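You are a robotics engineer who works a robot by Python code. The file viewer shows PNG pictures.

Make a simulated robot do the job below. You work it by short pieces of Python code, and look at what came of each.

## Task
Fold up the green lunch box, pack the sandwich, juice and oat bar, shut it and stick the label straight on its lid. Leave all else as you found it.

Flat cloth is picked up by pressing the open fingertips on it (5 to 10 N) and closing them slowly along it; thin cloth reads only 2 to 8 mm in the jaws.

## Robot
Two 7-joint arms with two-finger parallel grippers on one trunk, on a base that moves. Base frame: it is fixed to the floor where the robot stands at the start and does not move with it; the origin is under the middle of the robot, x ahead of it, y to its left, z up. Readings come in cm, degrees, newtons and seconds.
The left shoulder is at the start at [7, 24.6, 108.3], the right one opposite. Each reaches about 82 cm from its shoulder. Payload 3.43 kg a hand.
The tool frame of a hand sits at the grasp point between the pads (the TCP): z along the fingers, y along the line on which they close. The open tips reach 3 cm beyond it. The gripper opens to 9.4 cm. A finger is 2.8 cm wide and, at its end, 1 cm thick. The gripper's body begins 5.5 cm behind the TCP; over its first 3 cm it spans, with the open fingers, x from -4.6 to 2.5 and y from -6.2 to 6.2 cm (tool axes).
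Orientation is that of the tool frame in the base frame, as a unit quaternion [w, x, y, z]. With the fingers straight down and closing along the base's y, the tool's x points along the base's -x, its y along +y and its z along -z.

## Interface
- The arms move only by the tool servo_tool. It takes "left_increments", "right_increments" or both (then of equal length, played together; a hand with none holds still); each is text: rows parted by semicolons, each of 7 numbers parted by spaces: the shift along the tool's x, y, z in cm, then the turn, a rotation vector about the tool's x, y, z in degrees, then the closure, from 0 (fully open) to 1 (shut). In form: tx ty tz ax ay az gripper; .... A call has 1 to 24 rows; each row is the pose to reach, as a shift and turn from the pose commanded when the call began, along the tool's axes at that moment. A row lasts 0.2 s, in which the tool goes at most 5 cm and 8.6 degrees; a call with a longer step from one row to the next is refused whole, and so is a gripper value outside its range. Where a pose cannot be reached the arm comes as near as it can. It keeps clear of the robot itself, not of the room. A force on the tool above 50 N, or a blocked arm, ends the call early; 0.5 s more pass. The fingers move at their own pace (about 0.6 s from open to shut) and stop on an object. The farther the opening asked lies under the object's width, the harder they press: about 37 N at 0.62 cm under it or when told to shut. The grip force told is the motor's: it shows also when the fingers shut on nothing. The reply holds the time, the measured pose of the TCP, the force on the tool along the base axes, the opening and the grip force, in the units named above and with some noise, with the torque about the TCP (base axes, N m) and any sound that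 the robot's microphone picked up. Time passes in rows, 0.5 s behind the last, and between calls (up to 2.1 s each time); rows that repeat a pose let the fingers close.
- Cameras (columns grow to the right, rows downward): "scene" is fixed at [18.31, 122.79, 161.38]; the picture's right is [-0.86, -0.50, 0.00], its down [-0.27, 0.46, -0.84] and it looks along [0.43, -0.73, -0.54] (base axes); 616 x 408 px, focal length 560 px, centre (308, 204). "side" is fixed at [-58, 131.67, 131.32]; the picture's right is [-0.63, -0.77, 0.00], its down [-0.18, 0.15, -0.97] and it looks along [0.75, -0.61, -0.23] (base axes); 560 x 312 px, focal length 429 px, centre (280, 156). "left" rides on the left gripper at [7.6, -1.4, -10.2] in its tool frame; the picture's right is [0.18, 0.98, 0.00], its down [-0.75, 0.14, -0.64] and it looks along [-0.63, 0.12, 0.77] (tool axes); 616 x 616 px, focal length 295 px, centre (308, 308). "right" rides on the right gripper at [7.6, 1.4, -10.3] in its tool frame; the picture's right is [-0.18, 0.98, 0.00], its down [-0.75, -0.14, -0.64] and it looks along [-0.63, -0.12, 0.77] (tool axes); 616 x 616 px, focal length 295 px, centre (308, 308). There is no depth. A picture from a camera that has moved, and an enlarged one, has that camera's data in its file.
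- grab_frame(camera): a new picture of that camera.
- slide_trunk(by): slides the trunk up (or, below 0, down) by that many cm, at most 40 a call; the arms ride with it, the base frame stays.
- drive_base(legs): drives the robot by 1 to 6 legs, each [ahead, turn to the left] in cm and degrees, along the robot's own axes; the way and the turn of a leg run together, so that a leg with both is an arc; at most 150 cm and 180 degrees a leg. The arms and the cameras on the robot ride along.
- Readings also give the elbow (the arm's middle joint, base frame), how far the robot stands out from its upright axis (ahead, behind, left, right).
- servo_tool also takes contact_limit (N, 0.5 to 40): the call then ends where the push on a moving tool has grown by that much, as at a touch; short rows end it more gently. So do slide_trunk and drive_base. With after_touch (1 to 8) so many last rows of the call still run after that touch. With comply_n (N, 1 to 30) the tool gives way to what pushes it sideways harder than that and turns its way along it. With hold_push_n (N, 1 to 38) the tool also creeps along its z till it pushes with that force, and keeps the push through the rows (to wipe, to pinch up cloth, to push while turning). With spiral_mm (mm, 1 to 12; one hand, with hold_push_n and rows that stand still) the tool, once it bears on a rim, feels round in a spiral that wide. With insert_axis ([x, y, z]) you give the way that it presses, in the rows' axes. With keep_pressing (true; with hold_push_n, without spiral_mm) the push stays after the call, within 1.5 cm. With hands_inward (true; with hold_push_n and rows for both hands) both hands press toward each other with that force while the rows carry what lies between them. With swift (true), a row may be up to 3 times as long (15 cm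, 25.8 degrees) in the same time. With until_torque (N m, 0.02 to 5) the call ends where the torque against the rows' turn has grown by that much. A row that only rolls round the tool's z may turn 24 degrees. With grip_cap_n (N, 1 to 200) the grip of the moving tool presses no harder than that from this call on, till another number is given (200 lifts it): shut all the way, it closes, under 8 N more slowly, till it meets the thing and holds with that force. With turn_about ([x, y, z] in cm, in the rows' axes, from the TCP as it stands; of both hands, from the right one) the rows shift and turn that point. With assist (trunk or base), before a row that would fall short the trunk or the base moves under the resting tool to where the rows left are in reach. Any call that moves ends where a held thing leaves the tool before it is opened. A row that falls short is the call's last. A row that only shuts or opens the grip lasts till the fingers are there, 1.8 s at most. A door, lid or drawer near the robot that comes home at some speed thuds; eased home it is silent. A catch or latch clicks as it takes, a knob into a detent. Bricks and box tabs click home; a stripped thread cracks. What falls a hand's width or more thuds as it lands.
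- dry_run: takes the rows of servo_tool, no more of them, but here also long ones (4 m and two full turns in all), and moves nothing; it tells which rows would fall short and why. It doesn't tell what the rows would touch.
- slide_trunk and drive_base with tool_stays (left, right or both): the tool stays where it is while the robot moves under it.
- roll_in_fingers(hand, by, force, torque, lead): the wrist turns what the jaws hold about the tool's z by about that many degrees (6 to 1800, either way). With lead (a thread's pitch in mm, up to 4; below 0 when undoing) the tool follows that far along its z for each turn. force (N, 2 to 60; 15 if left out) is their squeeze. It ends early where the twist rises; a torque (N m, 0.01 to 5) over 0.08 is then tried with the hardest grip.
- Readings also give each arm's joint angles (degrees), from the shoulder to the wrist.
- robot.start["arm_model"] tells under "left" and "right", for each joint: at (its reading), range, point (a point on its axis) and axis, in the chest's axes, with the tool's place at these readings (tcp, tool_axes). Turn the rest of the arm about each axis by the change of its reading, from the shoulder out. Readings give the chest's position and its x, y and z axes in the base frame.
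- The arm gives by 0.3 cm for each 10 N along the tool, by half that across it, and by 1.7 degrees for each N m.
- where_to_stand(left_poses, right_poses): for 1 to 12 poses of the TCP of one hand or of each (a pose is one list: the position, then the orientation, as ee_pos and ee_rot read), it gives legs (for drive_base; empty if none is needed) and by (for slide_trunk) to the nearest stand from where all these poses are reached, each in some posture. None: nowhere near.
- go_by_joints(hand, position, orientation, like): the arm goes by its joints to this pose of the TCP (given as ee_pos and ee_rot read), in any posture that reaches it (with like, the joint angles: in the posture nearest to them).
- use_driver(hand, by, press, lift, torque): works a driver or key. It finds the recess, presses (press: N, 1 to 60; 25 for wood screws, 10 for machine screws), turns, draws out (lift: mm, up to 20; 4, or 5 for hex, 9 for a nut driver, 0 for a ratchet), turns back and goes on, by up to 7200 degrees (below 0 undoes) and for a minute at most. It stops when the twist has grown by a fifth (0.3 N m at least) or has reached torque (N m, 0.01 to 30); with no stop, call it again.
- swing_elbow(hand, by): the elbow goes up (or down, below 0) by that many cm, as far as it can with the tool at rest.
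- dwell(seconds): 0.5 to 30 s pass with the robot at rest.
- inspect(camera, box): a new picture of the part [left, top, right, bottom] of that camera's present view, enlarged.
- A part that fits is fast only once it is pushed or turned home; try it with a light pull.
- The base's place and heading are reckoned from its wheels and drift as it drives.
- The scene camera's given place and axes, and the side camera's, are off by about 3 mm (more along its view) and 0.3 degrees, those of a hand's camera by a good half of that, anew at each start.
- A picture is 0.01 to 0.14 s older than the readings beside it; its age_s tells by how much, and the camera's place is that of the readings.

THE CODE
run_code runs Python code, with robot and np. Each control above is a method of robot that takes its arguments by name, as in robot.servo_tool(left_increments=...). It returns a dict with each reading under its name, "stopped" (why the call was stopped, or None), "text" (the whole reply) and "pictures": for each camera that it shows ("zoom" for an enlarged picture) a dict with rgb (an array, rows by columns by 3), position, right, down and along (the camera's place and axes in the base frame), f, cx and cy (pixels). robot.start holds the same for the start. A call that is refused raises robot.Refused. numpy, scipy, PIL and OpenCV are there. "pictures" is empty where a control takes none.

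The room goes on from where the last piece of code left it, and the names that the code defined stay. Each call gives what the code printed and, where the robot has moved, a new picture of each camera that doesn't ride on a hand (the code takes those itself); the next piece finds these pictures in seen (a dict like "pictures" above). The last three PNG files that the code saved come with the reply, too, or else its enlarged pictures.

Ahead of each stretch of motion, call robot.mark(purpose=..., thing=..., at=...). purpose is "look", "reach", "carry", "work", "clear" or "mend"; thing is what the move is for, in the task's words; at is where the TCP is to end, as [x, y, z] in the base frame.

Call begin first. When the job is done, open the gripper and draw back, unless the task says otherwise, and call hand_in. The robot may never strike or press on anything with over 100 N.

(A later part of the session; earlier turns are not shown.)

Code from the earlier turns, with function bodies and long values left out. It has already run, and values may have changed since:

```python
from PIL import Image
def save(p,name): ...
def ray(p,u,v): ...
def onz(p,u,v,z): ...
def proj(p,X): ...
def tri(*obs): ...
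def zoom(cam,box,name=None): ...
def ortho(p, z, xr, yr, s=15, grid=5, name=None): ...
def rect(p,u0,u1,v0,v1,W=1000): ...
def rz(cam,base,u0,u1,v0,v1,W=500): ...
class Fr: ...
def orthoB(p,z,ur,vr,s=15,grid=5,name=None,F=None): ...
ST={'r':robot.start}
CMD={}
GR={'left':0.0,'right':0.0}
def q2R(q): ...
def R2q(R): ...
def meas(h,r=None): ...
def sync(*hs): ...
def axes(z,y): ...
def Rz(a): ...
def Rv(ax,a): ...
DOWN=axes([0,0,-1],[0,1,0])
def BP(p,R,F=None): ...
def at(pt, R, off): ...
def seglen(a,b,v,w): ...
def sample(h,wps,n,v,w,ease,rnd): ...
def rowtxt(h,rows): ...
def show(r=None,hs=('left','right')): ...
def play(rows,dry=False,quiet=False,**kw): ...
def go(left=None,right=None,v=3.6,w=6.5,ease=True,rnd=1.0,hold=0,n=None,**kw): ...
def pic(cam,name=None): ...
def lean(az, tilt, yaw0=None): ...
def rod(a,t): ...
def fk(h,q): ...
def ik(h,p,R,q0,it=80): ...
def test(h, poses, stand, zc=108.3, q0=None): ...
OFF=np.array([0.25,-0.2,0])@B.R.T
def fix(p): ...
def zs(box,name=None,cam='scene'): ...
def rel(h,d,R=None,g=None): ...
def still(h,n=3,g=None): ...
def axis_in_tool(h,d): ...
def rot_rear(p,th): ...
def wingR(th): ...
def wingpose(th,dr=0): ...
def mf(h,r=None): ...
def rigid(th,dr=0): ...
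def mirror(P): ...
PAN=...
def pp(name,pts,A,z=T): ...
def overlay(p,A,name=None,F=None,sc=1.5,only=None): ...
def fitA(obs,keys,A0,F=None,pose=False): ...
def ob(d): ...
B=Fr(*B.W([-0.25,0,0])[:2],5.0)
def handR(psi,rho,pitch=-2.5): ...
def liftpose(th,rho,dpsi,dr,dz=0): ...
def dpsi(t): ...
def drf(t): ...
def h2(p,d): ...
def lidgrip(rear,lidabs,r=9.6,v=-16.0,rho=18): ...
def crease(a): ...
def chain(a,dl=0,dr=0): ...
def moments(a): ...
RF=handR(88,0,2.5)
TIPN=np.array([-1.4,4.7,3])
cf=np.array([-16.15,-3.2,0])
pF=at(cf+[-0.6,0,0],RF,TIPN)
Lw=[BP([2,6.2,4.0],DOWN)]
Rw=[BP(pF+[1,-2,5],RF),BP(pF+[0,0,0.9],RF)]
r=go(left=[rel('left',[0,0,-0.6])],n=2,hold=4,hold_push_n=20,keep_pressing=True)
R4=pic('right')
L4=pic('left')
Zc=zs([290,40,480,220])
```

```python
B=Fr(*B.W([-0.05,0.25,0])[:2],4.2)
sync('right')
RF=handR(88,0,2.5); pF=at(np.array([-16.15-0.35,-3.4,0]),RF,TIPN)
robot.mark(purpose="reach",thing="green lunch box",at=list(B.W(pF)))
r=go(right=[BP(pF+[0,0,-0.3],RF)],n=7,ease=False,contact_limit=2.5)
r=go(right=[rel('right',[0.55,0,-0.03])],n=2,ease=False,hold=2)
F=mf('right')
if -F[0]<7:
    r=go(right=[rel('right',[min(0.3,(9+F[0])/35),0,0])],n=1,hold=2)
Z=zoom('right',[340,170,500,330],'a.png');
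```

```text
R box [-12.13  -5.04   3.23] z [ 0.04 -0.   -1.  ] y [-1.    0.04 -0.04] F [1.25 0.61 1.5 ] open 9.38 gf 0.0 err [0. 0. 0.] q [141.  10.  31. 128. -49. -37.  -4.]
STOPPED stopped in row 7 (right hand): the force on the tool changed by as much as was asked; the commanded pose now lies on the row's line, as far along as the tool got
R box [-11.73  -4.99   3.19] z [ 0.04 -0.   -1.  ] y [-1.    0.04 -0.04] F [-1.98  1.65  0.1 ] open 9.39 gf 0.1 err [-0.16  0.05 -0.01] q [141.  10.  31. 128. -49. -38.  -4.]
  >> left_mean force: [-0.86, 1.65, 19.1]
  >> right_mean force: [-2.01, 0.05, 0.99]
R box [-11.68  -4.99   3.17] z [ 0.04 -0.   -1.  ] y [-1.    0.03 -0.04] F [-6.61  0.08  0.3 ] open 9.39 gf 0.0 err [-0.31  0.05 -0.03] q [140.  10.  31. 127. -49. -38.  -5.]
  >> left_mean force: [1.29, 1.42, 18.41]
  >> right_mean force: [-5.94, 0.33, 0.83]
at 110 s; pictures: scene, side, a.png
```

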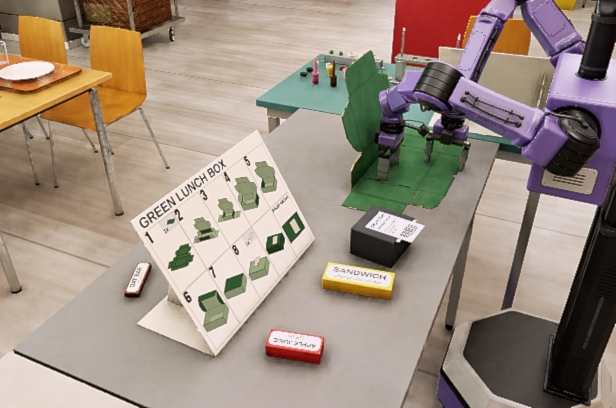

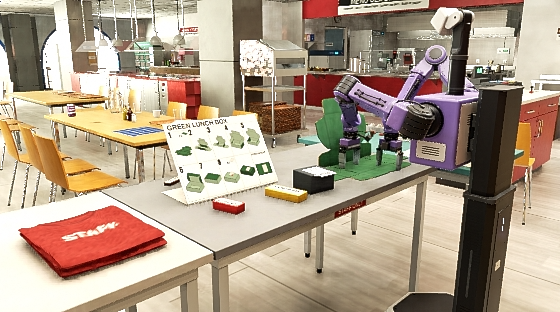

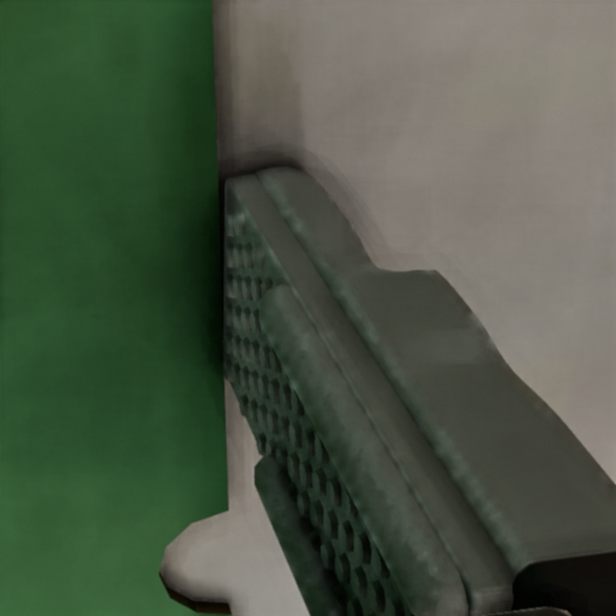

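```python
HF=np.array([-8.4,0,0.1])
Rb0=Rz(-B.a)*CMD['right'][1]; cf0=B.B(CMD['right'][0])+Rb0.apply(TIPN)+[0.1,0,0]; print(cf0)
pre=cf0[0]+16.15
def frontpose(th,rho,ph=0,dps=0,dz=0):
    R=Rz(dps)*Rb0*Rv([1,0,0],ph)*Rv([0,1,0],-rho)
    c=HF+Rv([0,1,0],th).apply(cf0-[pre,0,0]-HF)+[pre,0,dz]
    return at(c,R,TIPN),R
robot.mark(purpose="work",thing="green lunch box",at=list(B.W(frontpose(20,28,4,2)[0])))
ths=[0.5,3,6,9.5,13,16.5,19,20,20,20]; rhos=[0,3,9,15,21,25,27.5,28,28,28]
rows=[(*BP(*frontpose(t,ro,4*ro/28,2*ro/28)),0.0) for t,ro in zip(ths,rhos)]
r=play({'right':rows}); th=20
Z=zoom('right',[340,150,520,330],'a.png'); zs([370,110,490,200],'b.png');
```

```text
[-15.79  -3.48   0.  ]
R box [-10.84  -5.95   5.03] z [ 0.1   0.47 -0.88] y [-0.99  0.   -0.11] F [ 0.35 -0.73  0.2 ] open 9.39 gf 0.0 err [ 0.07  0.18 -0.14] q [139.  41.  25. 134. -61. -23. -27.]
  >> left_mean force: [2.21, 0.37, 19.24]
  >> right_mean force: [0.15, 0.02, 0.11]
at 113 s; pictures: scene, side, a.png, b.png
```

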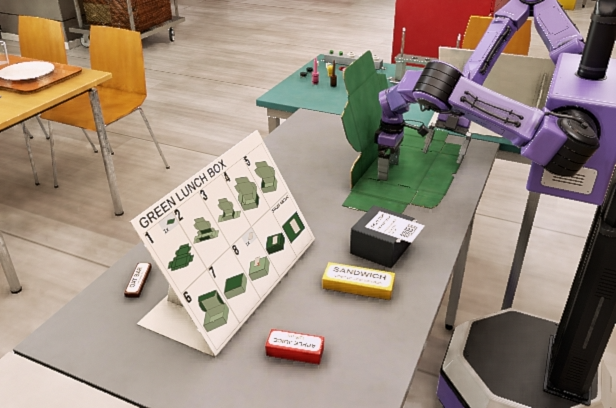

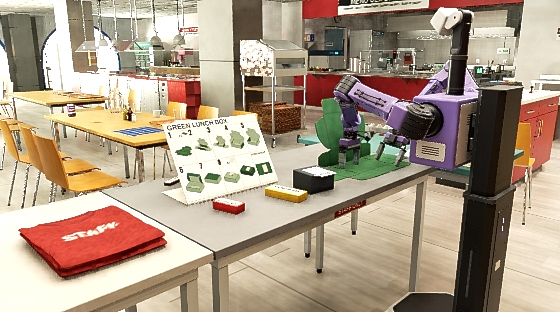

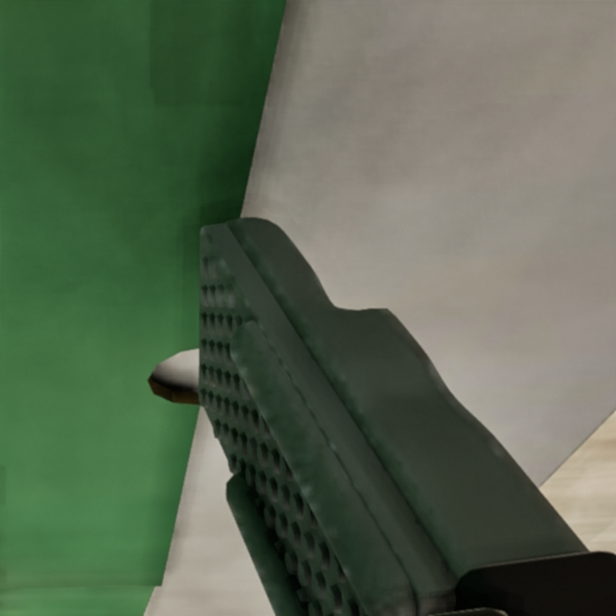

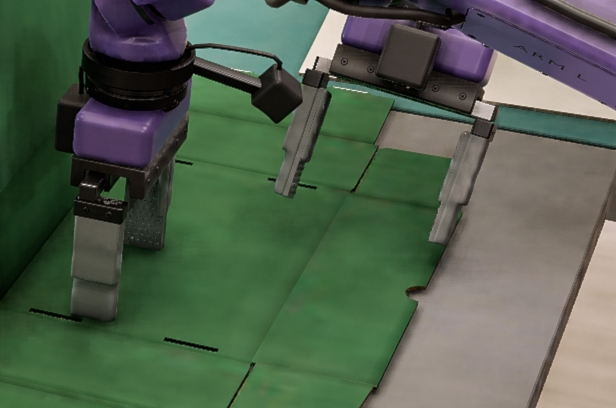

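```python
sync('right')
RF=handR(88,0,2.5); pF=at(np.array([-16.15-0.3,-3.6,0]),RF,TIPN)
robot.mark(purpose="mend",thing="green lunch box",at=list(B.W(pF)))
r=go(right=[BP(pF+[0,0,1.8],handR(88,10,3)),BP(pF+[0,0,0.4],RF)],v=2,w=6)
r=go(right=[rel('right',[0,0,-0.7])],n=5,ease=False,contact_limit=2.5)
r=go(right=[rel('right',[1.0,0,-0.03])],n=3,ease=False,hold=2)
F=mf('right')
if -F[0]<9:
    r=go(right=[rel('right',[min(0.35,(11+F[0])/18),0,0])],n=1,hold=2)
Rb0=Rz(-B.a)*CMD['right'][1]; cf0=B.B(CMD['right'][0])+Rb0.apply(TIPN); print(cf0); pre=cf0[0]+16.15
ims=[zoom('right',[340,170,480,310])['rgb']]
r=play({'right':[(*BP(*frontpose(t,ro)),0.0) for t,ro in ((2,0),(4,3),(4,3),(4,3))]})
ims.append(zoom('right',[340,170,480,310])['rgb'])
Image.fromarray(np.hstack(ims).astype(np.uint8)).save('a.png'); zs([400,150,470,210],'b.png');
```

```text
R box [-11.99  -5.23   3.75] z [ 0.05 -0.   -1.  ] y [-1.    0.04 -0.05] F [ 0.35  0.68 -1.1 ] open 9.39 gf 0.0 err [-0.05 -0.07  0.15] q [142.  11.  31. 129. -49. -38.  -4.]
R box [-12.01  -5.28   3.27] z [ 0.05 -0.   -1.  ] y [-1.    0.04 -0.05] F [-1.09  0.18  0.4 ] open 9.39 gf 0.0 err [0. 0. 0.] q [141.  10.  31. 128. -50. -37.  -4.]
STOPPED stopped in row 5 (right hand): the force on the tool changed by as much as was asked; the commanded pose now lies on the row's line, as far along as the tool got
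R box [-11.41  -5.36   3.19] z [ 0.03 -0.   -1.  ] y [-1.    0.03 -0.03] F [-9.82  0.02  0.9 ] open 9.39 gf 0.0 err [-0.39 -0.08 -0.05] q [140.  11.  31. 127. -48. -39.  -6.]
  >> left_mean force: [4.69, 0.2, 18.25]
  >> right_mean force: [-8.86, -0.12, 1.42]
R box [-11.18  -5.3    3.16] z [ 0.04 -0.   -1.  ] y [-1.    0.03 -0.04] F [-10.38  -2.05   0.2 ] open 9.39 gf 0.2 err [-0.29 -0.02 -0.08] q [140.  11.  31. 126. -48. -39.  -6.]
  >> left_mean force: [4.8, 1.11, 20.11]
  >> right_mean force: [-9.93, -1.43, 0.36]
[-15.4   -3.72   0.02]
R box [-11.18  -5.48   3.58] z [ 0.04  0.04 -1.  ] y [-1.    0.02 -0.04] F [-8.38 -2.19 -0.3 ] open 9.39 gf 0.1 err [-0.29 -0.05 -0.12] q [140.  14.  30. 128. -49. -37.  -8.]
  >> left_mean force: [4.78, 1.41, 20.3]
  >> right_mean force: [-8.56, -2.62, -0.69]
at 119 s; pictures: scene, side, a.png, b.png
```

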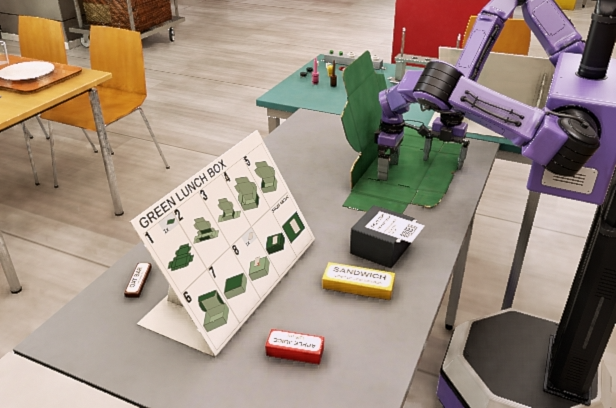

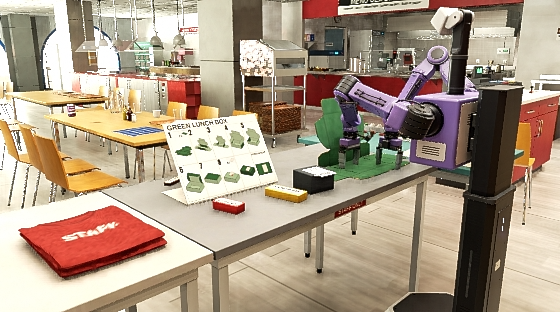

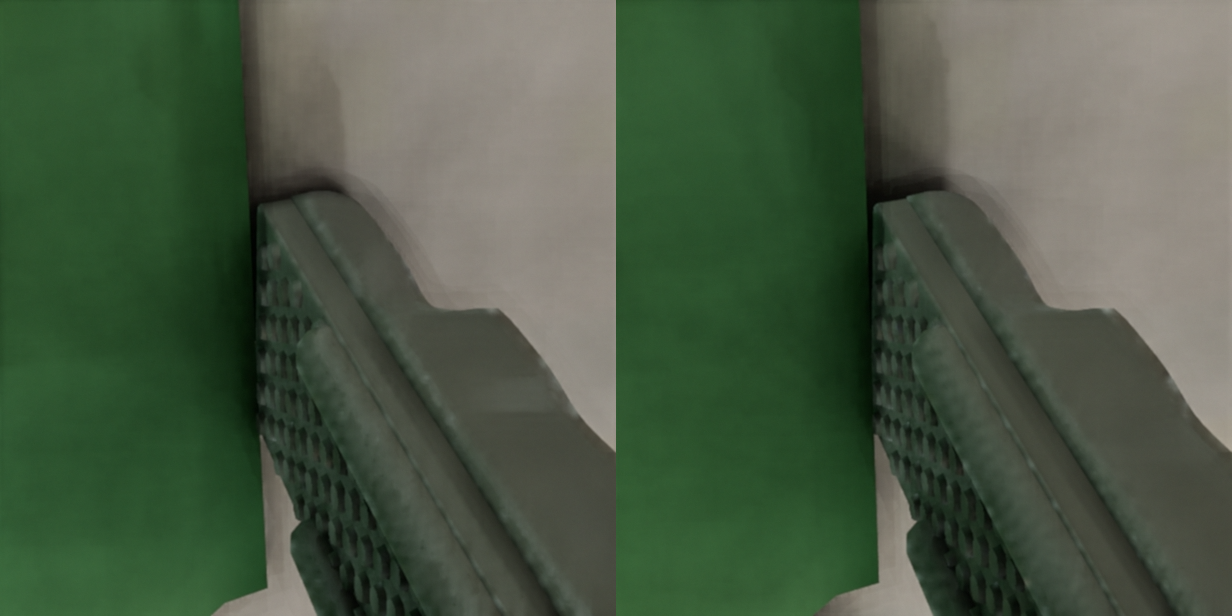

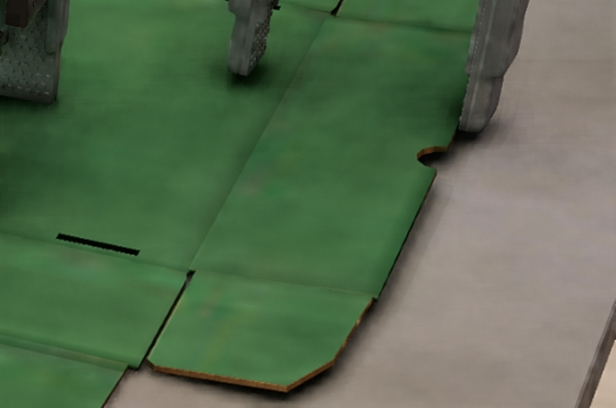

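```python
robot.mark(purpose="work",thing="green lunch box",at=list(B.W(frontpose(16,26,4,4)[0])))
ims=[]; prev=np.array([4,3,0,0,0,0.])
for tgt in ([9,15,2,2,0.08,-0.15],[16,26,4,4,0.16,-0.2]):
    tgt=np.array(tgt,float); rows=[]
    for x in (0.3,0.7,1,1,1):
        s=prev+(tgt-prev)*x; p,R=frontpose(*s[:4]); rows.append((*BP(p+[s[4],s[5],0],R),0.0))
    r=play({'right':rows}); prev=tgt
    ims.append(np.hstack([zoom('right',[340,170,480,310])['rgb'][100:508],zs([400,140,470,200])['rgb']]))
    if -mf('right')[0]<2: break
Image.fromarray(np.vstack(ims).astype(np.uint8)).save('a.png')
```

```text
R box [-11.02  -5.95   4.03] z [ 0.06  0.26 -0.96] y [-1.   -0.01 -0.07] F [-10.06  -0.46  -0.1 ] open 9.39 gf 0.2 err [-0.26  0.05 -0.12] q [140.  26.  27. 132. -57. -28. -18.]
  >> left_mean force: [5.07, 1.22, 19.53]
  >> right_mean force: [-8.33, -2.08, -1.12]
R box [-10.68  -6.42   4.66] z [ 0.08  0.44 -0.9 ] y [-0.99 -0.04 -0.11] F [-9.07 -2.04 -0.8 ] open 9.39 gf 0.0 err [-0.24 -0.08 -0.12] q [138.  40.  26. 133. -59. -26. -30.]
  >> left_mean force: [6.16, 1.2, 19.46]
  >> right_mean force: [-9.11, -2.21, -1.17]
at 122 s; pictures: scene, side, a.png
```

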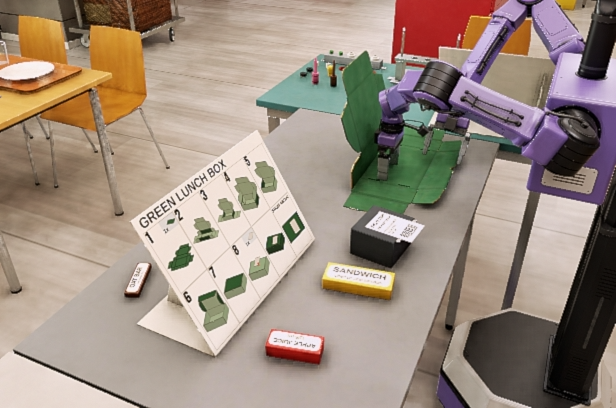

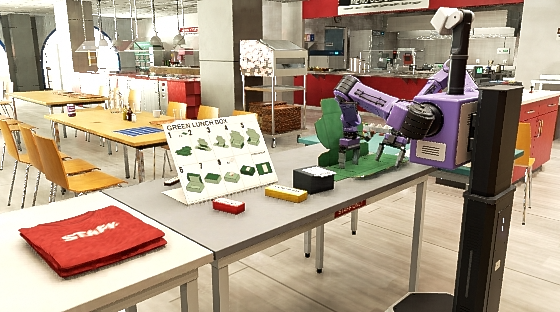

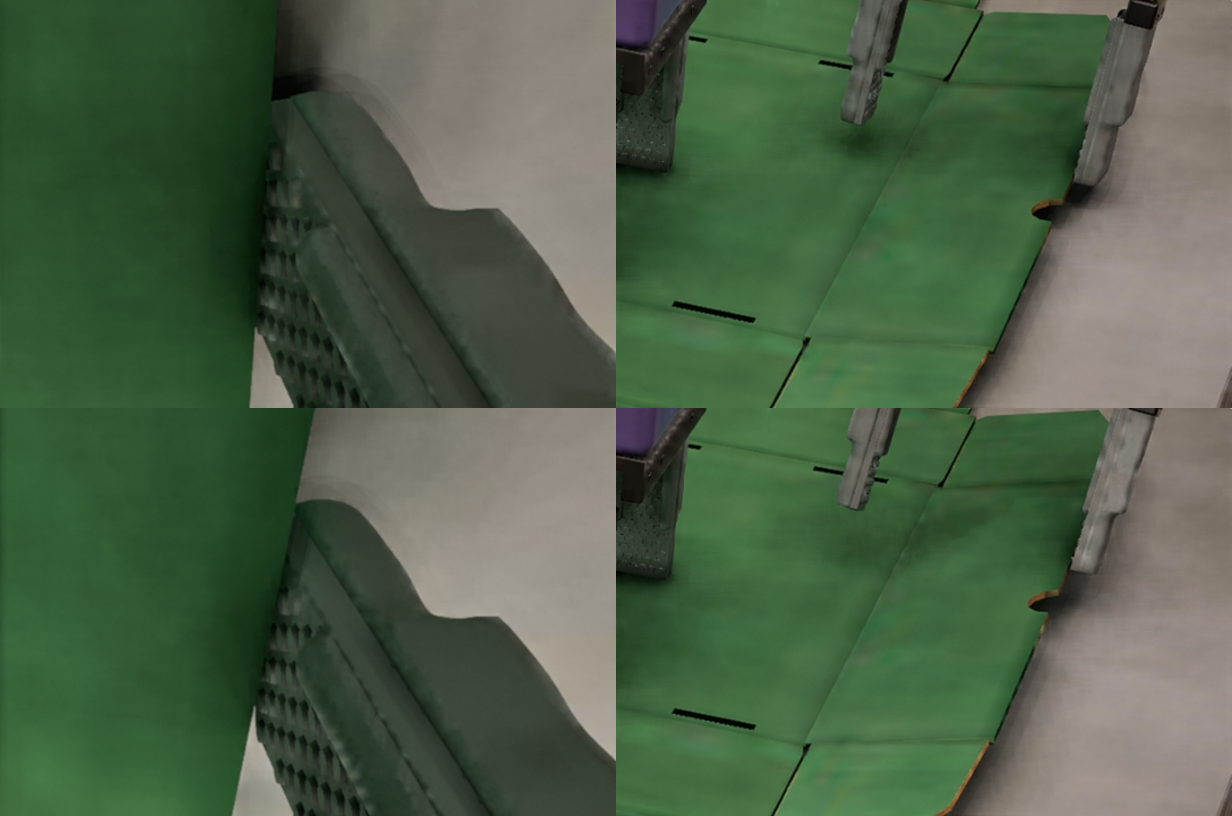

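```python
rows=[]
for t,ex in ((20,0.16),(27,0.14),(36,0.08),(46,0.0),(56,-0.05),(63,-0.05),(65,-0.05),(65,-0.05),(65,-0.05)):
    p,R=frontpose(t,26,4,4); rows.append((*BP(p+[ex,-0.25,0],R),0.0))
robot.mark(purpose="work",thing="green lunch box",at=list(rows[-1][0]))
r=play({'right':rows})
Z=pic('right'); overlay(Z,{'rear':89,'lid':-16,'front':63},'a.png')
Zc=zs([330,120,480,220]); overlay(Zc,{'rear':89,'lid':-16,'front':63},'c.png',sc=2);
```

```text
R box [-6.54 -6.32  9.67] z [ 0.08  0.45 -0.89] y [-0.99 -0.04 -0.11] F [-5.68  0.52  3.5 ] open 9.39 gf 0.2 err [-0.01  0.06 -0.04] q [139.  45.  33. 126. -44. -39. -36.]
  >> left_mean force: [6.61, -0.2, 20.08]
  >> right_mean force: [-5.82, -0.05, 3.02]
at 124 s; pictures: scene, side, a.png, c.png
```

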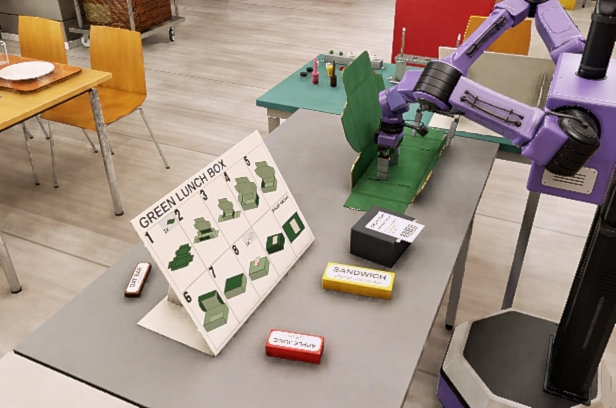

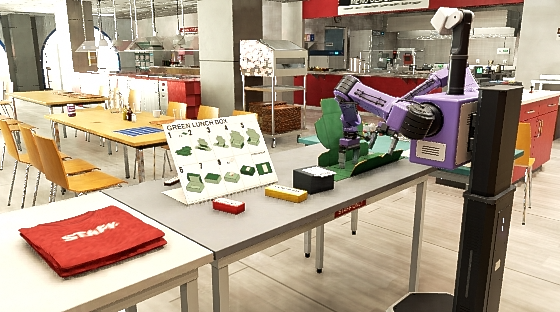

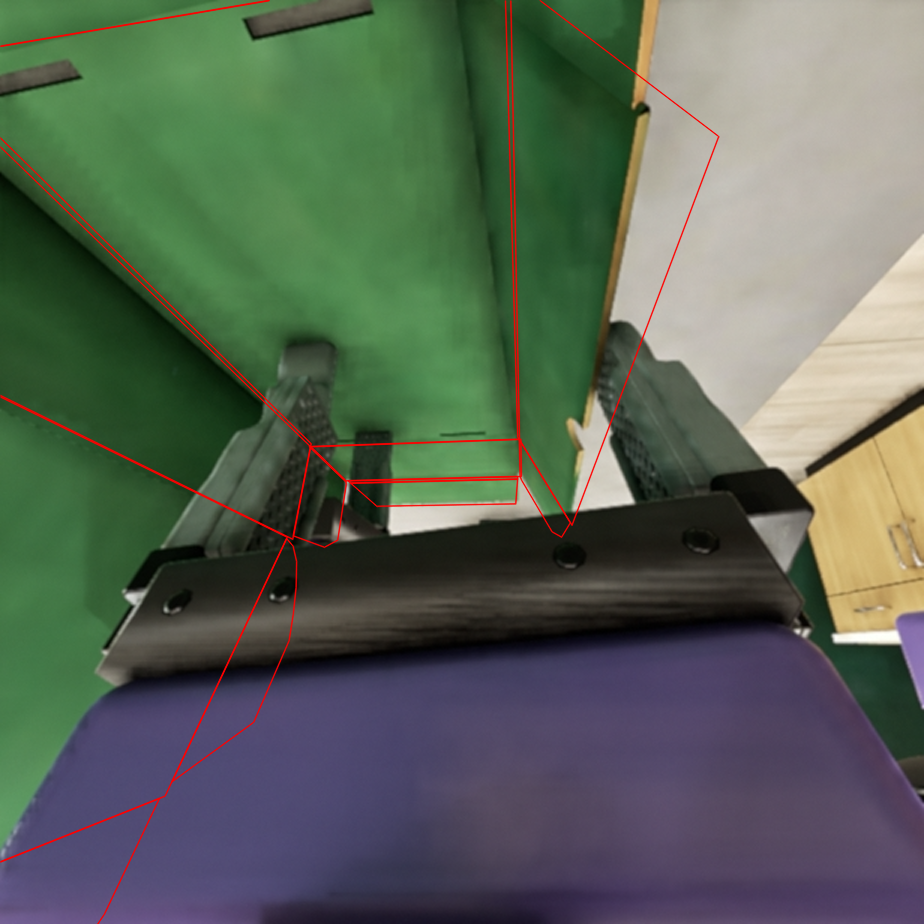

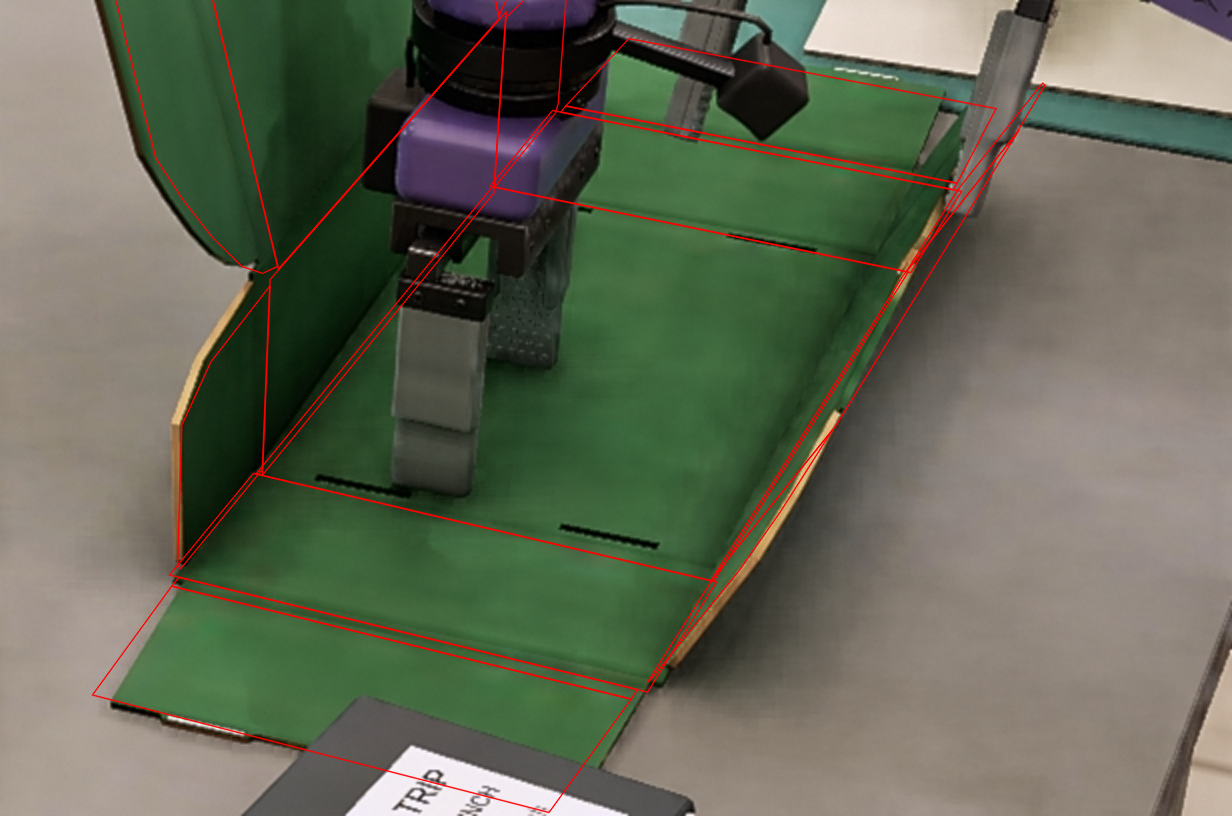

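```python
def hs(p,d,sc=2): return [(p,k,pt,(uv[0]/sc,uv[1]/sc)) for k,pt,uv in d]
obs=hs(Zc,[('base',(6.2,12.15),(316,479)),('base',(2.8,12.15),(408,494)),('base',(-2.8,12.15),(560,526)),('base',(-6.2,12.15),(657,545)),('base',(-2.8,-12.15),(728,235)),('base',(-6.2,-12.15),(815,250)),('iL',(7.85,28.8),(111,702)),('erL',(14.4,20.5),(180,427))])
obs2=hs(Z,[('base',(-2.8,-12.15),(249,29)),('base',(-6.2,-12.15),(371,5)),('base',(2.8,-12.15),(76,69)),('base',(-2.8,12.15),(441,435)),('base',(-6.2,12.15),(484,433)),('front',(-16.15,-12.55),(637,113))],1.5)
A,G=fitA(obs,['rear'],{'rear':89,'front':65},pose=True); print(B.B([G.x,G.y,80]),G.a-B.a)
A2,G2=fitA(obs2,['front'],{'rear':89,'front':65},pose=True); print(B.B([G2.x,G2.y,80]),G2.a-B.a)
```

```text
{'rear': np.float64(86.4)} res [-0.3 -1.1 -0.3  0.8  0.9  0.5  0.2  0.8 -0.3  0.6 -0.7  0.9  0.3 -1.3  0.1 -0.6] (np.float64(70.08), np.float64(-20.97), np.float64(7.26))
[ 0.85 -0.38  0.  ] 3.0594537806157573
{'front': np.float64(64.3)} res [ 0.3  0.8  0.6 -1.7 -3.   1.1  0.7  1.2  1.6  0.8  0.5  1.2] (np.float64(69.93), np.float64(-20.65), np.float64(6.66))
[ 0.73 -0.04  0.  ] 2.461167733782516
at 124 s; pictures: none, as the robot has not moved
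```

```python
B=Fr(69.95,-20.7,6.8); OFF=OFF+np.array([-0.1,0.2,0])
TIPO=np.array([1.4,4.7,3])
Rb1=Rz(-B.a)*CMD['right'][1]; cO=B.B(CMD['right'][0])+Rb1.apply(TIPO); print(cO,Rb1.as_matrix())
HF=np.array([-8.4,0,0.15])
def fpush(th,r=5.0,gap=0.0,v=None):
    t=np.radians(th); c=HF+r*np.array([-np.cos(t),0,np.sin(t)])+(0.15+gap)*np.array([-np.sin(t),0,-np.cos(t)]); c[1]=cO[1]
    return at(c,Rb1,TIPO),Rb1
robot.mark(purpose="work",thing="green lunch box",at=list(B.W(fpush(137)[0])))
r=go(right=[BP(at([-10,cO[1],5.6],Rb1,TIPO),Rb1)]+[BP(*fpush(t,5.2,-0.15)) for t in (90,100,110,120,130,136)],v=1.3,rnd=0.3,hold=2)
Z=pic('right'); overlay(Z,{'rear':87,'lid':-16,'front':136},'a.png')
Zc=zs([330,120,480,220]); overlay(Zc,{'rear':87,'lid':-16,'front':136},'c.png',sc=2);
```

```text
[-11.84  -5.85   5.87] [[ 0.04 -0.99  0.11]
 [-0.9   0.01  0.44]
 [-0.44 -0.12 -0.89]]
R box [-0.6  -5.88  7.66] z [ 0.09  0.44 -0.89] y [-0.99  0.   -0.1 ] F [-7.48 -0.22  5.2 ] open 9.39 gf 0.1 err [-0.22  0.07  0.06] q [126.  40.  40. 109. -38. -44. -43.]
  >> left_mean force: [6.52, 0.39, 19.59]
  >> right_mean force: [-5.81, -1.17, 4.25]
at 125 s; pictures: scene, side, a.png, c.png
```

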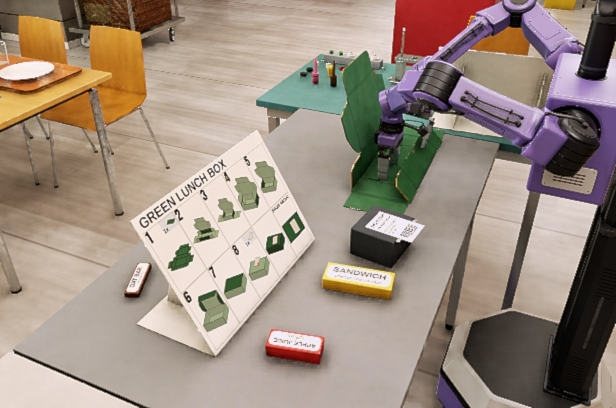

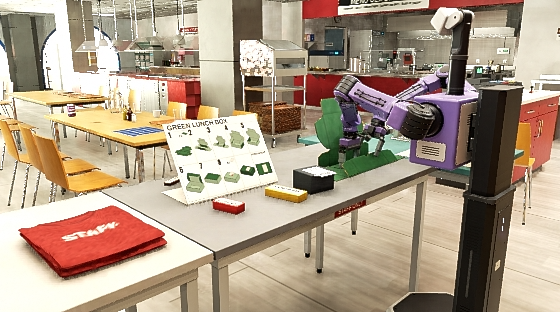

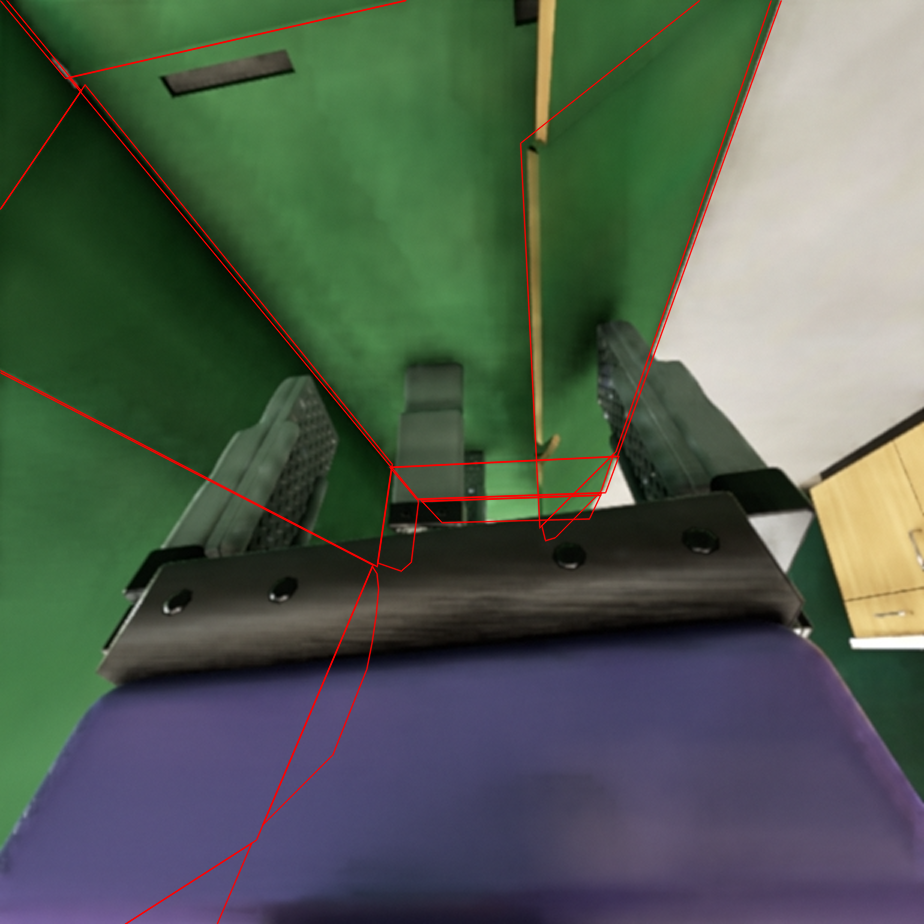

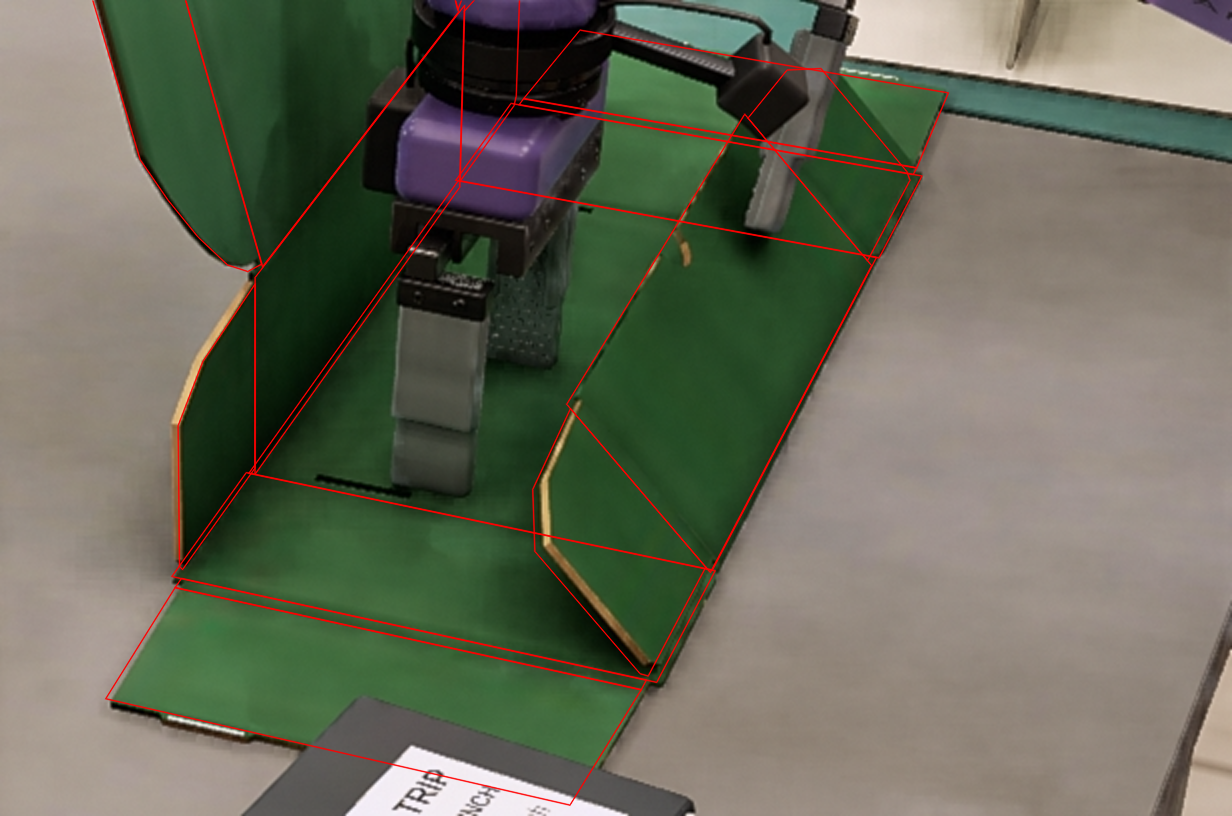

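```python
robot.mark(purpose="clear",thing="green lunch box",at=list(B.W(fpush(80,6.2,0.3)[0])))
r=go(right=[BP(*fpush(t,rr,g)) for t,rr,g in ((120,5.4,0),(100,5.8,0.1),(80,6.2,0.3))],v=1.6,rnd=0.3,hold=2)
Z=pic('right'); overlay(Z,{'rear':87,'lid':-16,'front':90},'a.png')
Zc=zs([330,120,480,220]); overlay(Zc,{'rear':87,'lid':-16,'front':90},'c.png',sc=2);
```

```text
R box [-5.48 -5.78  9.96] z [ 0.11  0.44 -0.89] y [-0.99  0.01 -0.12] F [-0.93  0.61  0.3 ] open 9.39 gf 0.1 err [ 0.15  0.17 -0.05] q [137.  44.  35. 122. -42. -41. -37.]
  >> left_mean force: [4.67, 0.11, 20.66]
  >> right_mean force: [-0.82, -0.19, 0.34]
at 127 s; pictures: scene, side, a.png, c.png
```

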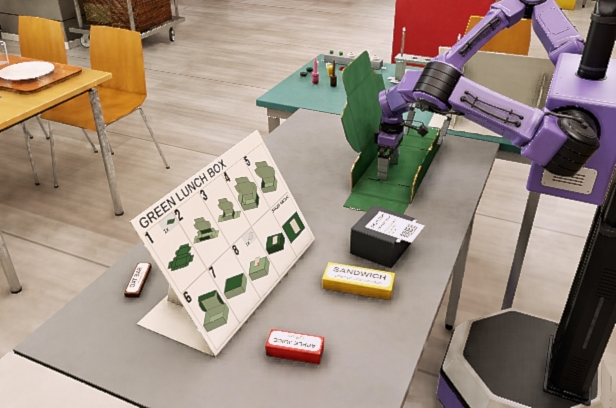

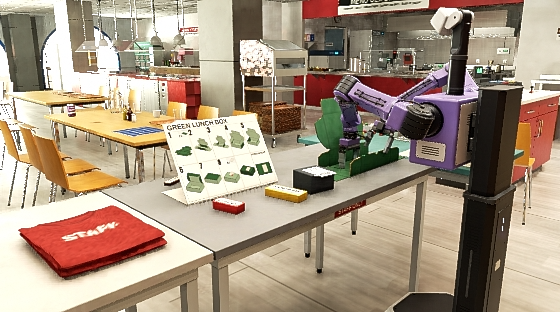

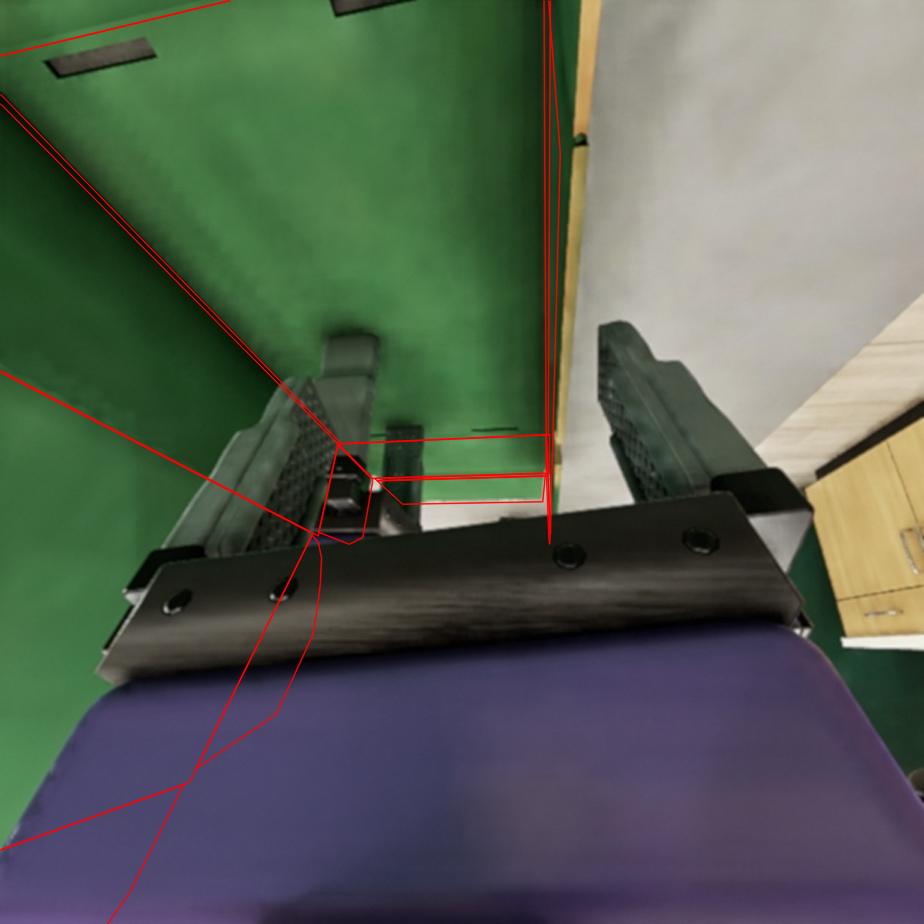

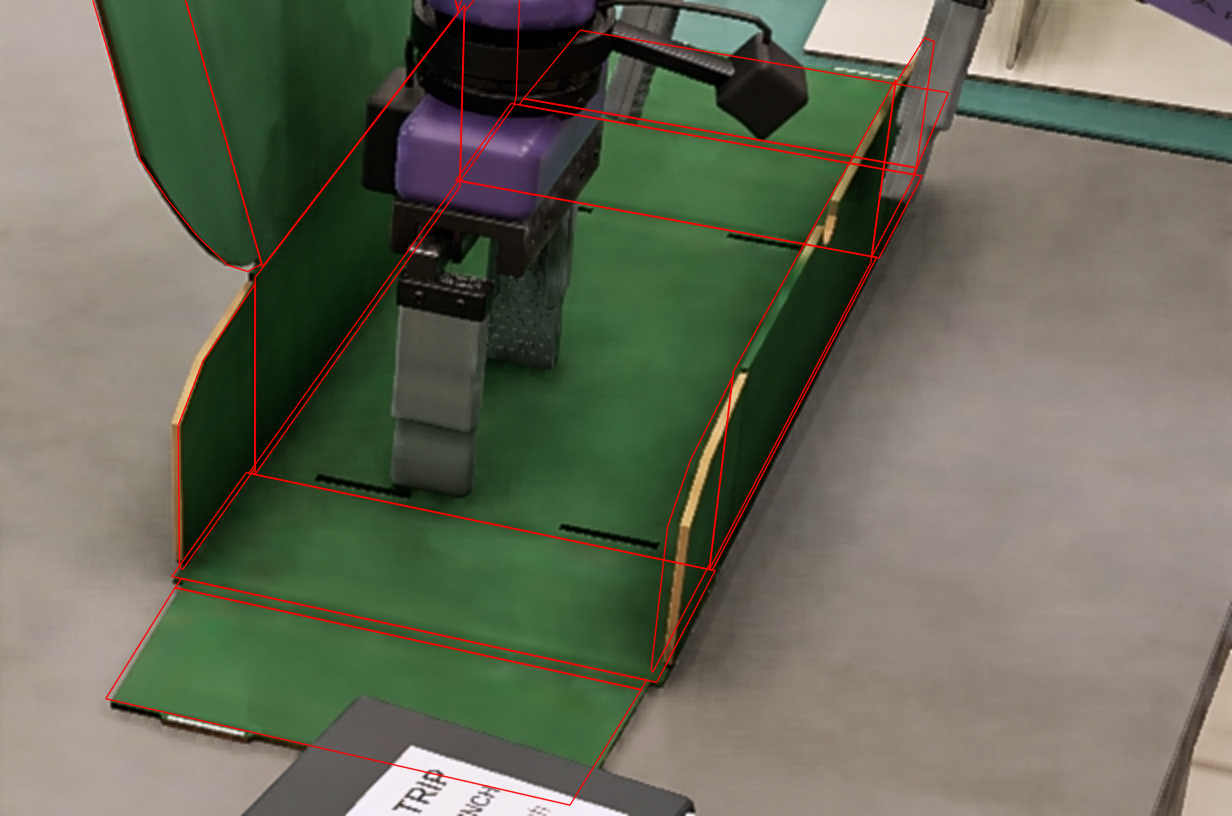

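```python
def boxpts(x,y,z,st=0.7):
    g=[np.linspace(a,b,max(2,int(np.ceil(abs(b-a)/st))+1)) for a,b in (x,y,z)]
    P=np.stack(np.meshgrid(*g,indexing='ij'),-1).reshape(-1,3)
    m=np.zeros(len(P),bool)
    for i,(a,b) in enumerate((x,y,z)): m|=np.isclose(P[:,i],a)|np.isclose(P[:,i],b)
    return P[m]
def sph(c,r,n=150):
    i=np.arange(n)+0.5; ph=np.arccos(1-2*i/n); t=np.pi*(1+5**.5)*i
    return np.array(c)+r*np.c_[np.cos(t)*np.sin(ph),np.sin(t)*np.sin(ph),np.cos(ph)]
def handpts(h,g):
    o=9.4*(1-g)/2; fi=[]
    for s in (1,-1):
        fi+=[boxpts((-1.4,1.4),(s*o,s*(o+1)),(-0.3,3),0.4),boxpts((-1.4,1.4),(s*o,s*(o+1.5)),(-5.5,-0.3),0.4)]
    a=np.linspace(0,2*np.pi,24,endpoint=False); cyl=np.concatenate([np.c_[4.3*np.cos(a),4.3*np.sin(a),np.full(24,z)] for z in(-12,-13.5,-15)])
    sy=-1.4 if h=='left' else 1.4
    bo=[boxpts((-2.5,2.5),(-6.2,6.2),(-8.5,-5.5),0.8),boxpts((-3,3),(-4.5,4.5),(-12,-8.5),1),boxpts((-4.6,-2.5),(-2,2),(-11.5,-6.5),0.8),cyl,sph([0,0,-19],6)]
    cam=[sph([8.4,sy*1.1,-11.2],2.4,60),np.linspace([4,0,-14],[8.4,sy,-11.5],6)]
    return {'fing':np.concatenate(fi),'body':np.concatenate(bo),'cam':np.concatenate(cam)}
def pdist(P,k,A):
    Q=pp(k,PAN[k][3],A,z=0.15); O=pp(k,[(0,0),(1,0),(0,1)],A,z=0.15); e1=O[1]-O[0]; e2=O[2]-O[0]; n=np.cross(e1,e2)
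    L=np.c_[(P-O[0])@e1,(P-O[0])@e2]; hN=(P-O[0])@n; poly=np.array(PAN[k][3],float)
    a=poly; b=np.roll(poly,-1,0); ab=b-a
    t=np.clip(((L[:,None]-a)*ab).sum(-1)/(ab*ab).sum(-1),0,1); d=np.linalg.norm(L[:,None]-(a+t[...,None]*ab),axis=-1).min(1)
    cr=ab[:,0]*(L[:,None,1]-a[:,1])-ab[:,1]*(L[:,None,0]-a[:,0]); ins=(cr>=0).all(1)|(cr<=0).all(1)
    return np.sqrt(hN**2+np.where(ins,0,d)**2)-0.15
from scipy.spatial import cKDTree
def clear(h,p,R,g,A,lim=1.2,other=None,skip=()):
    H={k:R.apply(v)+p for k,v in handpts(h,g).items()}; out=[]
    for part,P in H.items():
        for k in PAN:
            if k in skip: continue
            d=pdist(P,k,A).min()
            if d<lim: out.append('%s-%s %.1f'%(part,k,d))
        if P[:,2].min()<lim: out.append('%s-table %.1f'%(part,P[:,2].min()))
    if other is not None:
        oh='left' if h=='right' else 'right'; O=other[1].apply(np.concatenate(list(handpts(oh,other[2]).values())))+other[0]
        out.append('hands %.1f'%cKDTree(O).query(np.concatenate(list(H.values())))[0].min())
    return ', '.join(out)
def cur(h): return B.B(CMD[h][0]),Rz(-B.a)*CMD[h][1],GR[h]
def earpush(k,al,R,A,r=5.6,ztip=3.0,gap=0.0,h='right'):
    A=dict(A); A[k]=al; s=1 if k[-1]=='L' else -1; su=-1 if k[1]=='f' else 1
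    hinge=np.array([su*(8.4+0.15),s*12.55,0]); t=np.radians(al)
    d=np.array([-su*np.sin(t),s*np.cos(t),0]); n=np.array([su*np.cos(t),s*np.sin(t),0])
    P=R.apply(handpts(h,1.0)['fing']); P=P-[0,0,P[:,2].min()-ztip]; zoff=-R.apply(handpts(h,1.0)['fing'])[:,2].min()+ztip
    Q=P[P[:,2]<6.8]; w=Q@n; wts=np.exp(-(w-w.min())/0.3); c=(Q*wts[:,None]).sum(0)/wts.sum()
    p=hinge+d*(r-c@d)+n*(0.15+gap-w.min()); p[2]=zoff
    return p,R
AS={'rear':87,'lid':-16,'front':88}
sync('left')
for nm,RE in (('psi90 rho30',handR(90,30,0)),('psi90 rho35 lean15',handR(90,35,12)),('psi50',Rv([0,-1,0],10)*Rv([1,0,0],33)*Rz(40)*DOWN)):
    print(nm,RE.apply([0,0,1]))
    for k in('efR','erR'):
        for al in (0,30,60,90,120,140):
            p,R=earpush(k,al,RE,AS); print(k,al,p,clear('right',p,R,1,{**AS,k:al,**({'efR':93} if k=='erR' else {})},other=cur('left')))
```

```text
psi90 rho30 [ 0.    0.5  -0.87]
efR 0 [-10.2  -18.11   6.3 ] fing-efR -0.1, hands 18.1
efR 30 [ -7.17 -19.68   6.3 ] fing-efR 0.0, hands 18.1
efR 60 [ -4.62 -18.28   6.3 ] fing-efR 0.0, hands 16.0
efR 90 [ -2.95 -15.41   6.3 ] fing-efR 0.0, hands 12.8
efR 120 [ -2.78 -12.68   6.3 ] fing-efR -0.0, hands 10.1
efR 140 [ -3.65 -10.85   6.3 ] fing-efR -0.0, hands 8.6
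erR 0 [ 10.2  -18.11   6.3 ] fing-erR -0.1, body-wR -0.1, hands 16.4
erR 30 [  7.17 -19.68   6.3 ] fing-erR -0.1, hands 17.1
erR 60 [  4.62 -18.28   6.3 ] fing-erR -0.0, hands 15.4
erR 90 [  2.95 -15.41   6.3 ] fing-erR 0.0, body-wR 0.8, hands 12.5
erR 120 [  2.78 -12.68   6.3 ] fing-erR 0.0, body-wR 0.6, hands 9.8
erR 140 [  3.65 -10.85   6.3 ] fing-erR 0.1, body-lid 0.3, body-wR -0.1, hands 8.0
psi90 rho35 lean15 [ 0.17  0.57 -0.8 ]
efR 0 [-10.36 -18.71   6.4 ] fing-efR 0.0, hands 18.2
efR 30 [ -7.48 -19.85   6.4 ] fing-efR -0.0, hands 18.1
efR 60 [ -4.92 -18.45   6.4 ] fing-efR -0.0, hands 16.0
efR 90 [ -3.26 -15.57   6.4 ] fing-efR 0.0, hands 12.8
efR 120 [ -3.08 -12.8    6.4 ] fing-efR 0.0, hands 10.1
efR 140 [ -3.92 -10.89   6.4 ] fing-efR 0.0, hands 8.5
erR 0 [ 10.31 -17.71   6.4 ] fing-erR -0.1, body-wR 0.1, hands 16.1
erR 30 [  6.94 -19.61   6.4 ] fing-erR -0.1, hands 16.9
erR 60 [  4.32 -18.4    6.4 ] fing-erR -0.0, hands 15.4
erR 90 [  2.64 -15.57   6.4 ] fing-erR 0.0, hands 12.5
erR 120 [  2.48 -12.85   6.4 ] fing-erR 0.0, hands 9.8
erR 140 [  3.34 -11.02   6.4 ] fing-erR 0.1, body-wR 0.9, hands 8.0
psi50 [ 0.15  0.54 -0.83]
efR 0 [-10.81 -19.32   6.45] fing-efR 0.0, hands 19.1
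efR 30 [ -7.81 -19.53   6.45] fing-efR 0.0, hands 18.0
efR 60 [ -5.07 -18.17   6.45] fing-efR -0.0, hands 15.8
efR 90 [ -3.6  -15.73   6.45] fing-efR 0.0, hands 13.0
efR 120 [ -3.4  -12.38   6.45] fing-efR 0.0, hands 9.8
efR 140 [ -3.74 -10.05   6.45] fing-efR -0.0, hands 7.7
erR 0 [ 10.77 -18.16   6.45] fing-erR -0.1, body-wR -0.0, hands 16.1
erR 30 [  7.3  -18.68   6.45] fing-erR -0.1, hands 16.2
erR 60 [  4.   -17.98   6.45] fing-erR -0.0, hands 14.9
erR 90 [  2.3  -15.73   6.45] fing-erR 0.0, hands 12.6
erR 120 [  2.33 -12.57   6.45] fing-efR 0.9, fing-erR 0.0, hands 9.4
erR 140 [  3.14 -10.6    6.45] fing-erR 0.0, hands 7.5
at 127 s; pictures: none, as the robot has not moved
```

```python
RE=handR(90,35,15)
def sweep(k,R,h='right',r0=5.8,amax=140,zt=2.5): return [earpush(k,al,R,AS,r=np.interp(al,[0,60,140],[r0,5.8,5.8]),ztip=zt,gap=(0.9 if al==0 else -0.1*(al>100)),h=h) for al in (0,20,40,60,80,100,115,130,amax)]
sw=sweep('efR',RE)
pc=cur('right')[0]
wp=[(*BP(pc+[-0.3,-1,3.2],Rb1),0.0),(*BP([-9,-14,13.2],RE),0.7),(*BP(sw[0][0]+[-0.6,-1.5,4.5],RE),1.0),(*BP(*sw[0]),1.0)]
robot.mark(purpose="reach",thing="green lunch box",at=list(wp[-1][0]))
go(right=wp,dry=True)
r=go(right=wp,grip_cap_n=15)
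robot.mark(purpose="work",thing="green lunch box",at=list(B.W(sw[-1][0])))
r=go(right=[BP(*s) for s in sw[1:]],v=1.8,rnd=0.3,hold=2)
Z=pic('right'); overlay(Z,{**AS,'efR':140},'a.png')
Zc=zs([380,110,480,190]); overlay(Zc,{**AS,'efR':140},'c.png',sc=2);
```

```text
DRY 7 every row is in reach
R box [ -9.33 -15.31  14.32] z [ 0.23  0.56 -0.8 ] y [-0.96 -0.01 -0.28] F [ 0.38 -1.05  0.1 ] open 4.24 gf 0.1 err [0. 0. 0.] q [158.  85.  22. 132. -50. -64. -43.]
STOPPED stopped in row 6 (right hand): the arm was blocked (upper arm on something outside); the commanded pose is now the measured one
R box [ -9.26 -15.62  15.09] z [ 0.23  0.55 -0.8 ] y [-0.96 -0.02 -0.28] F [-0.42 -0.15 -0.3 ] open 0.01 gf 20.8 err [0. 0. 0.] q [159.  86.  22. 132. -50. -66. -42.]
STOPPED stopped in row 3 (right hand): the arm was blocked (upper arm on something outside); the commanded pose is now the measured one
at 131 s; hardest press of base, trunk or arm so far: 71 N; pictures: scene, side, a.png, c.png
```

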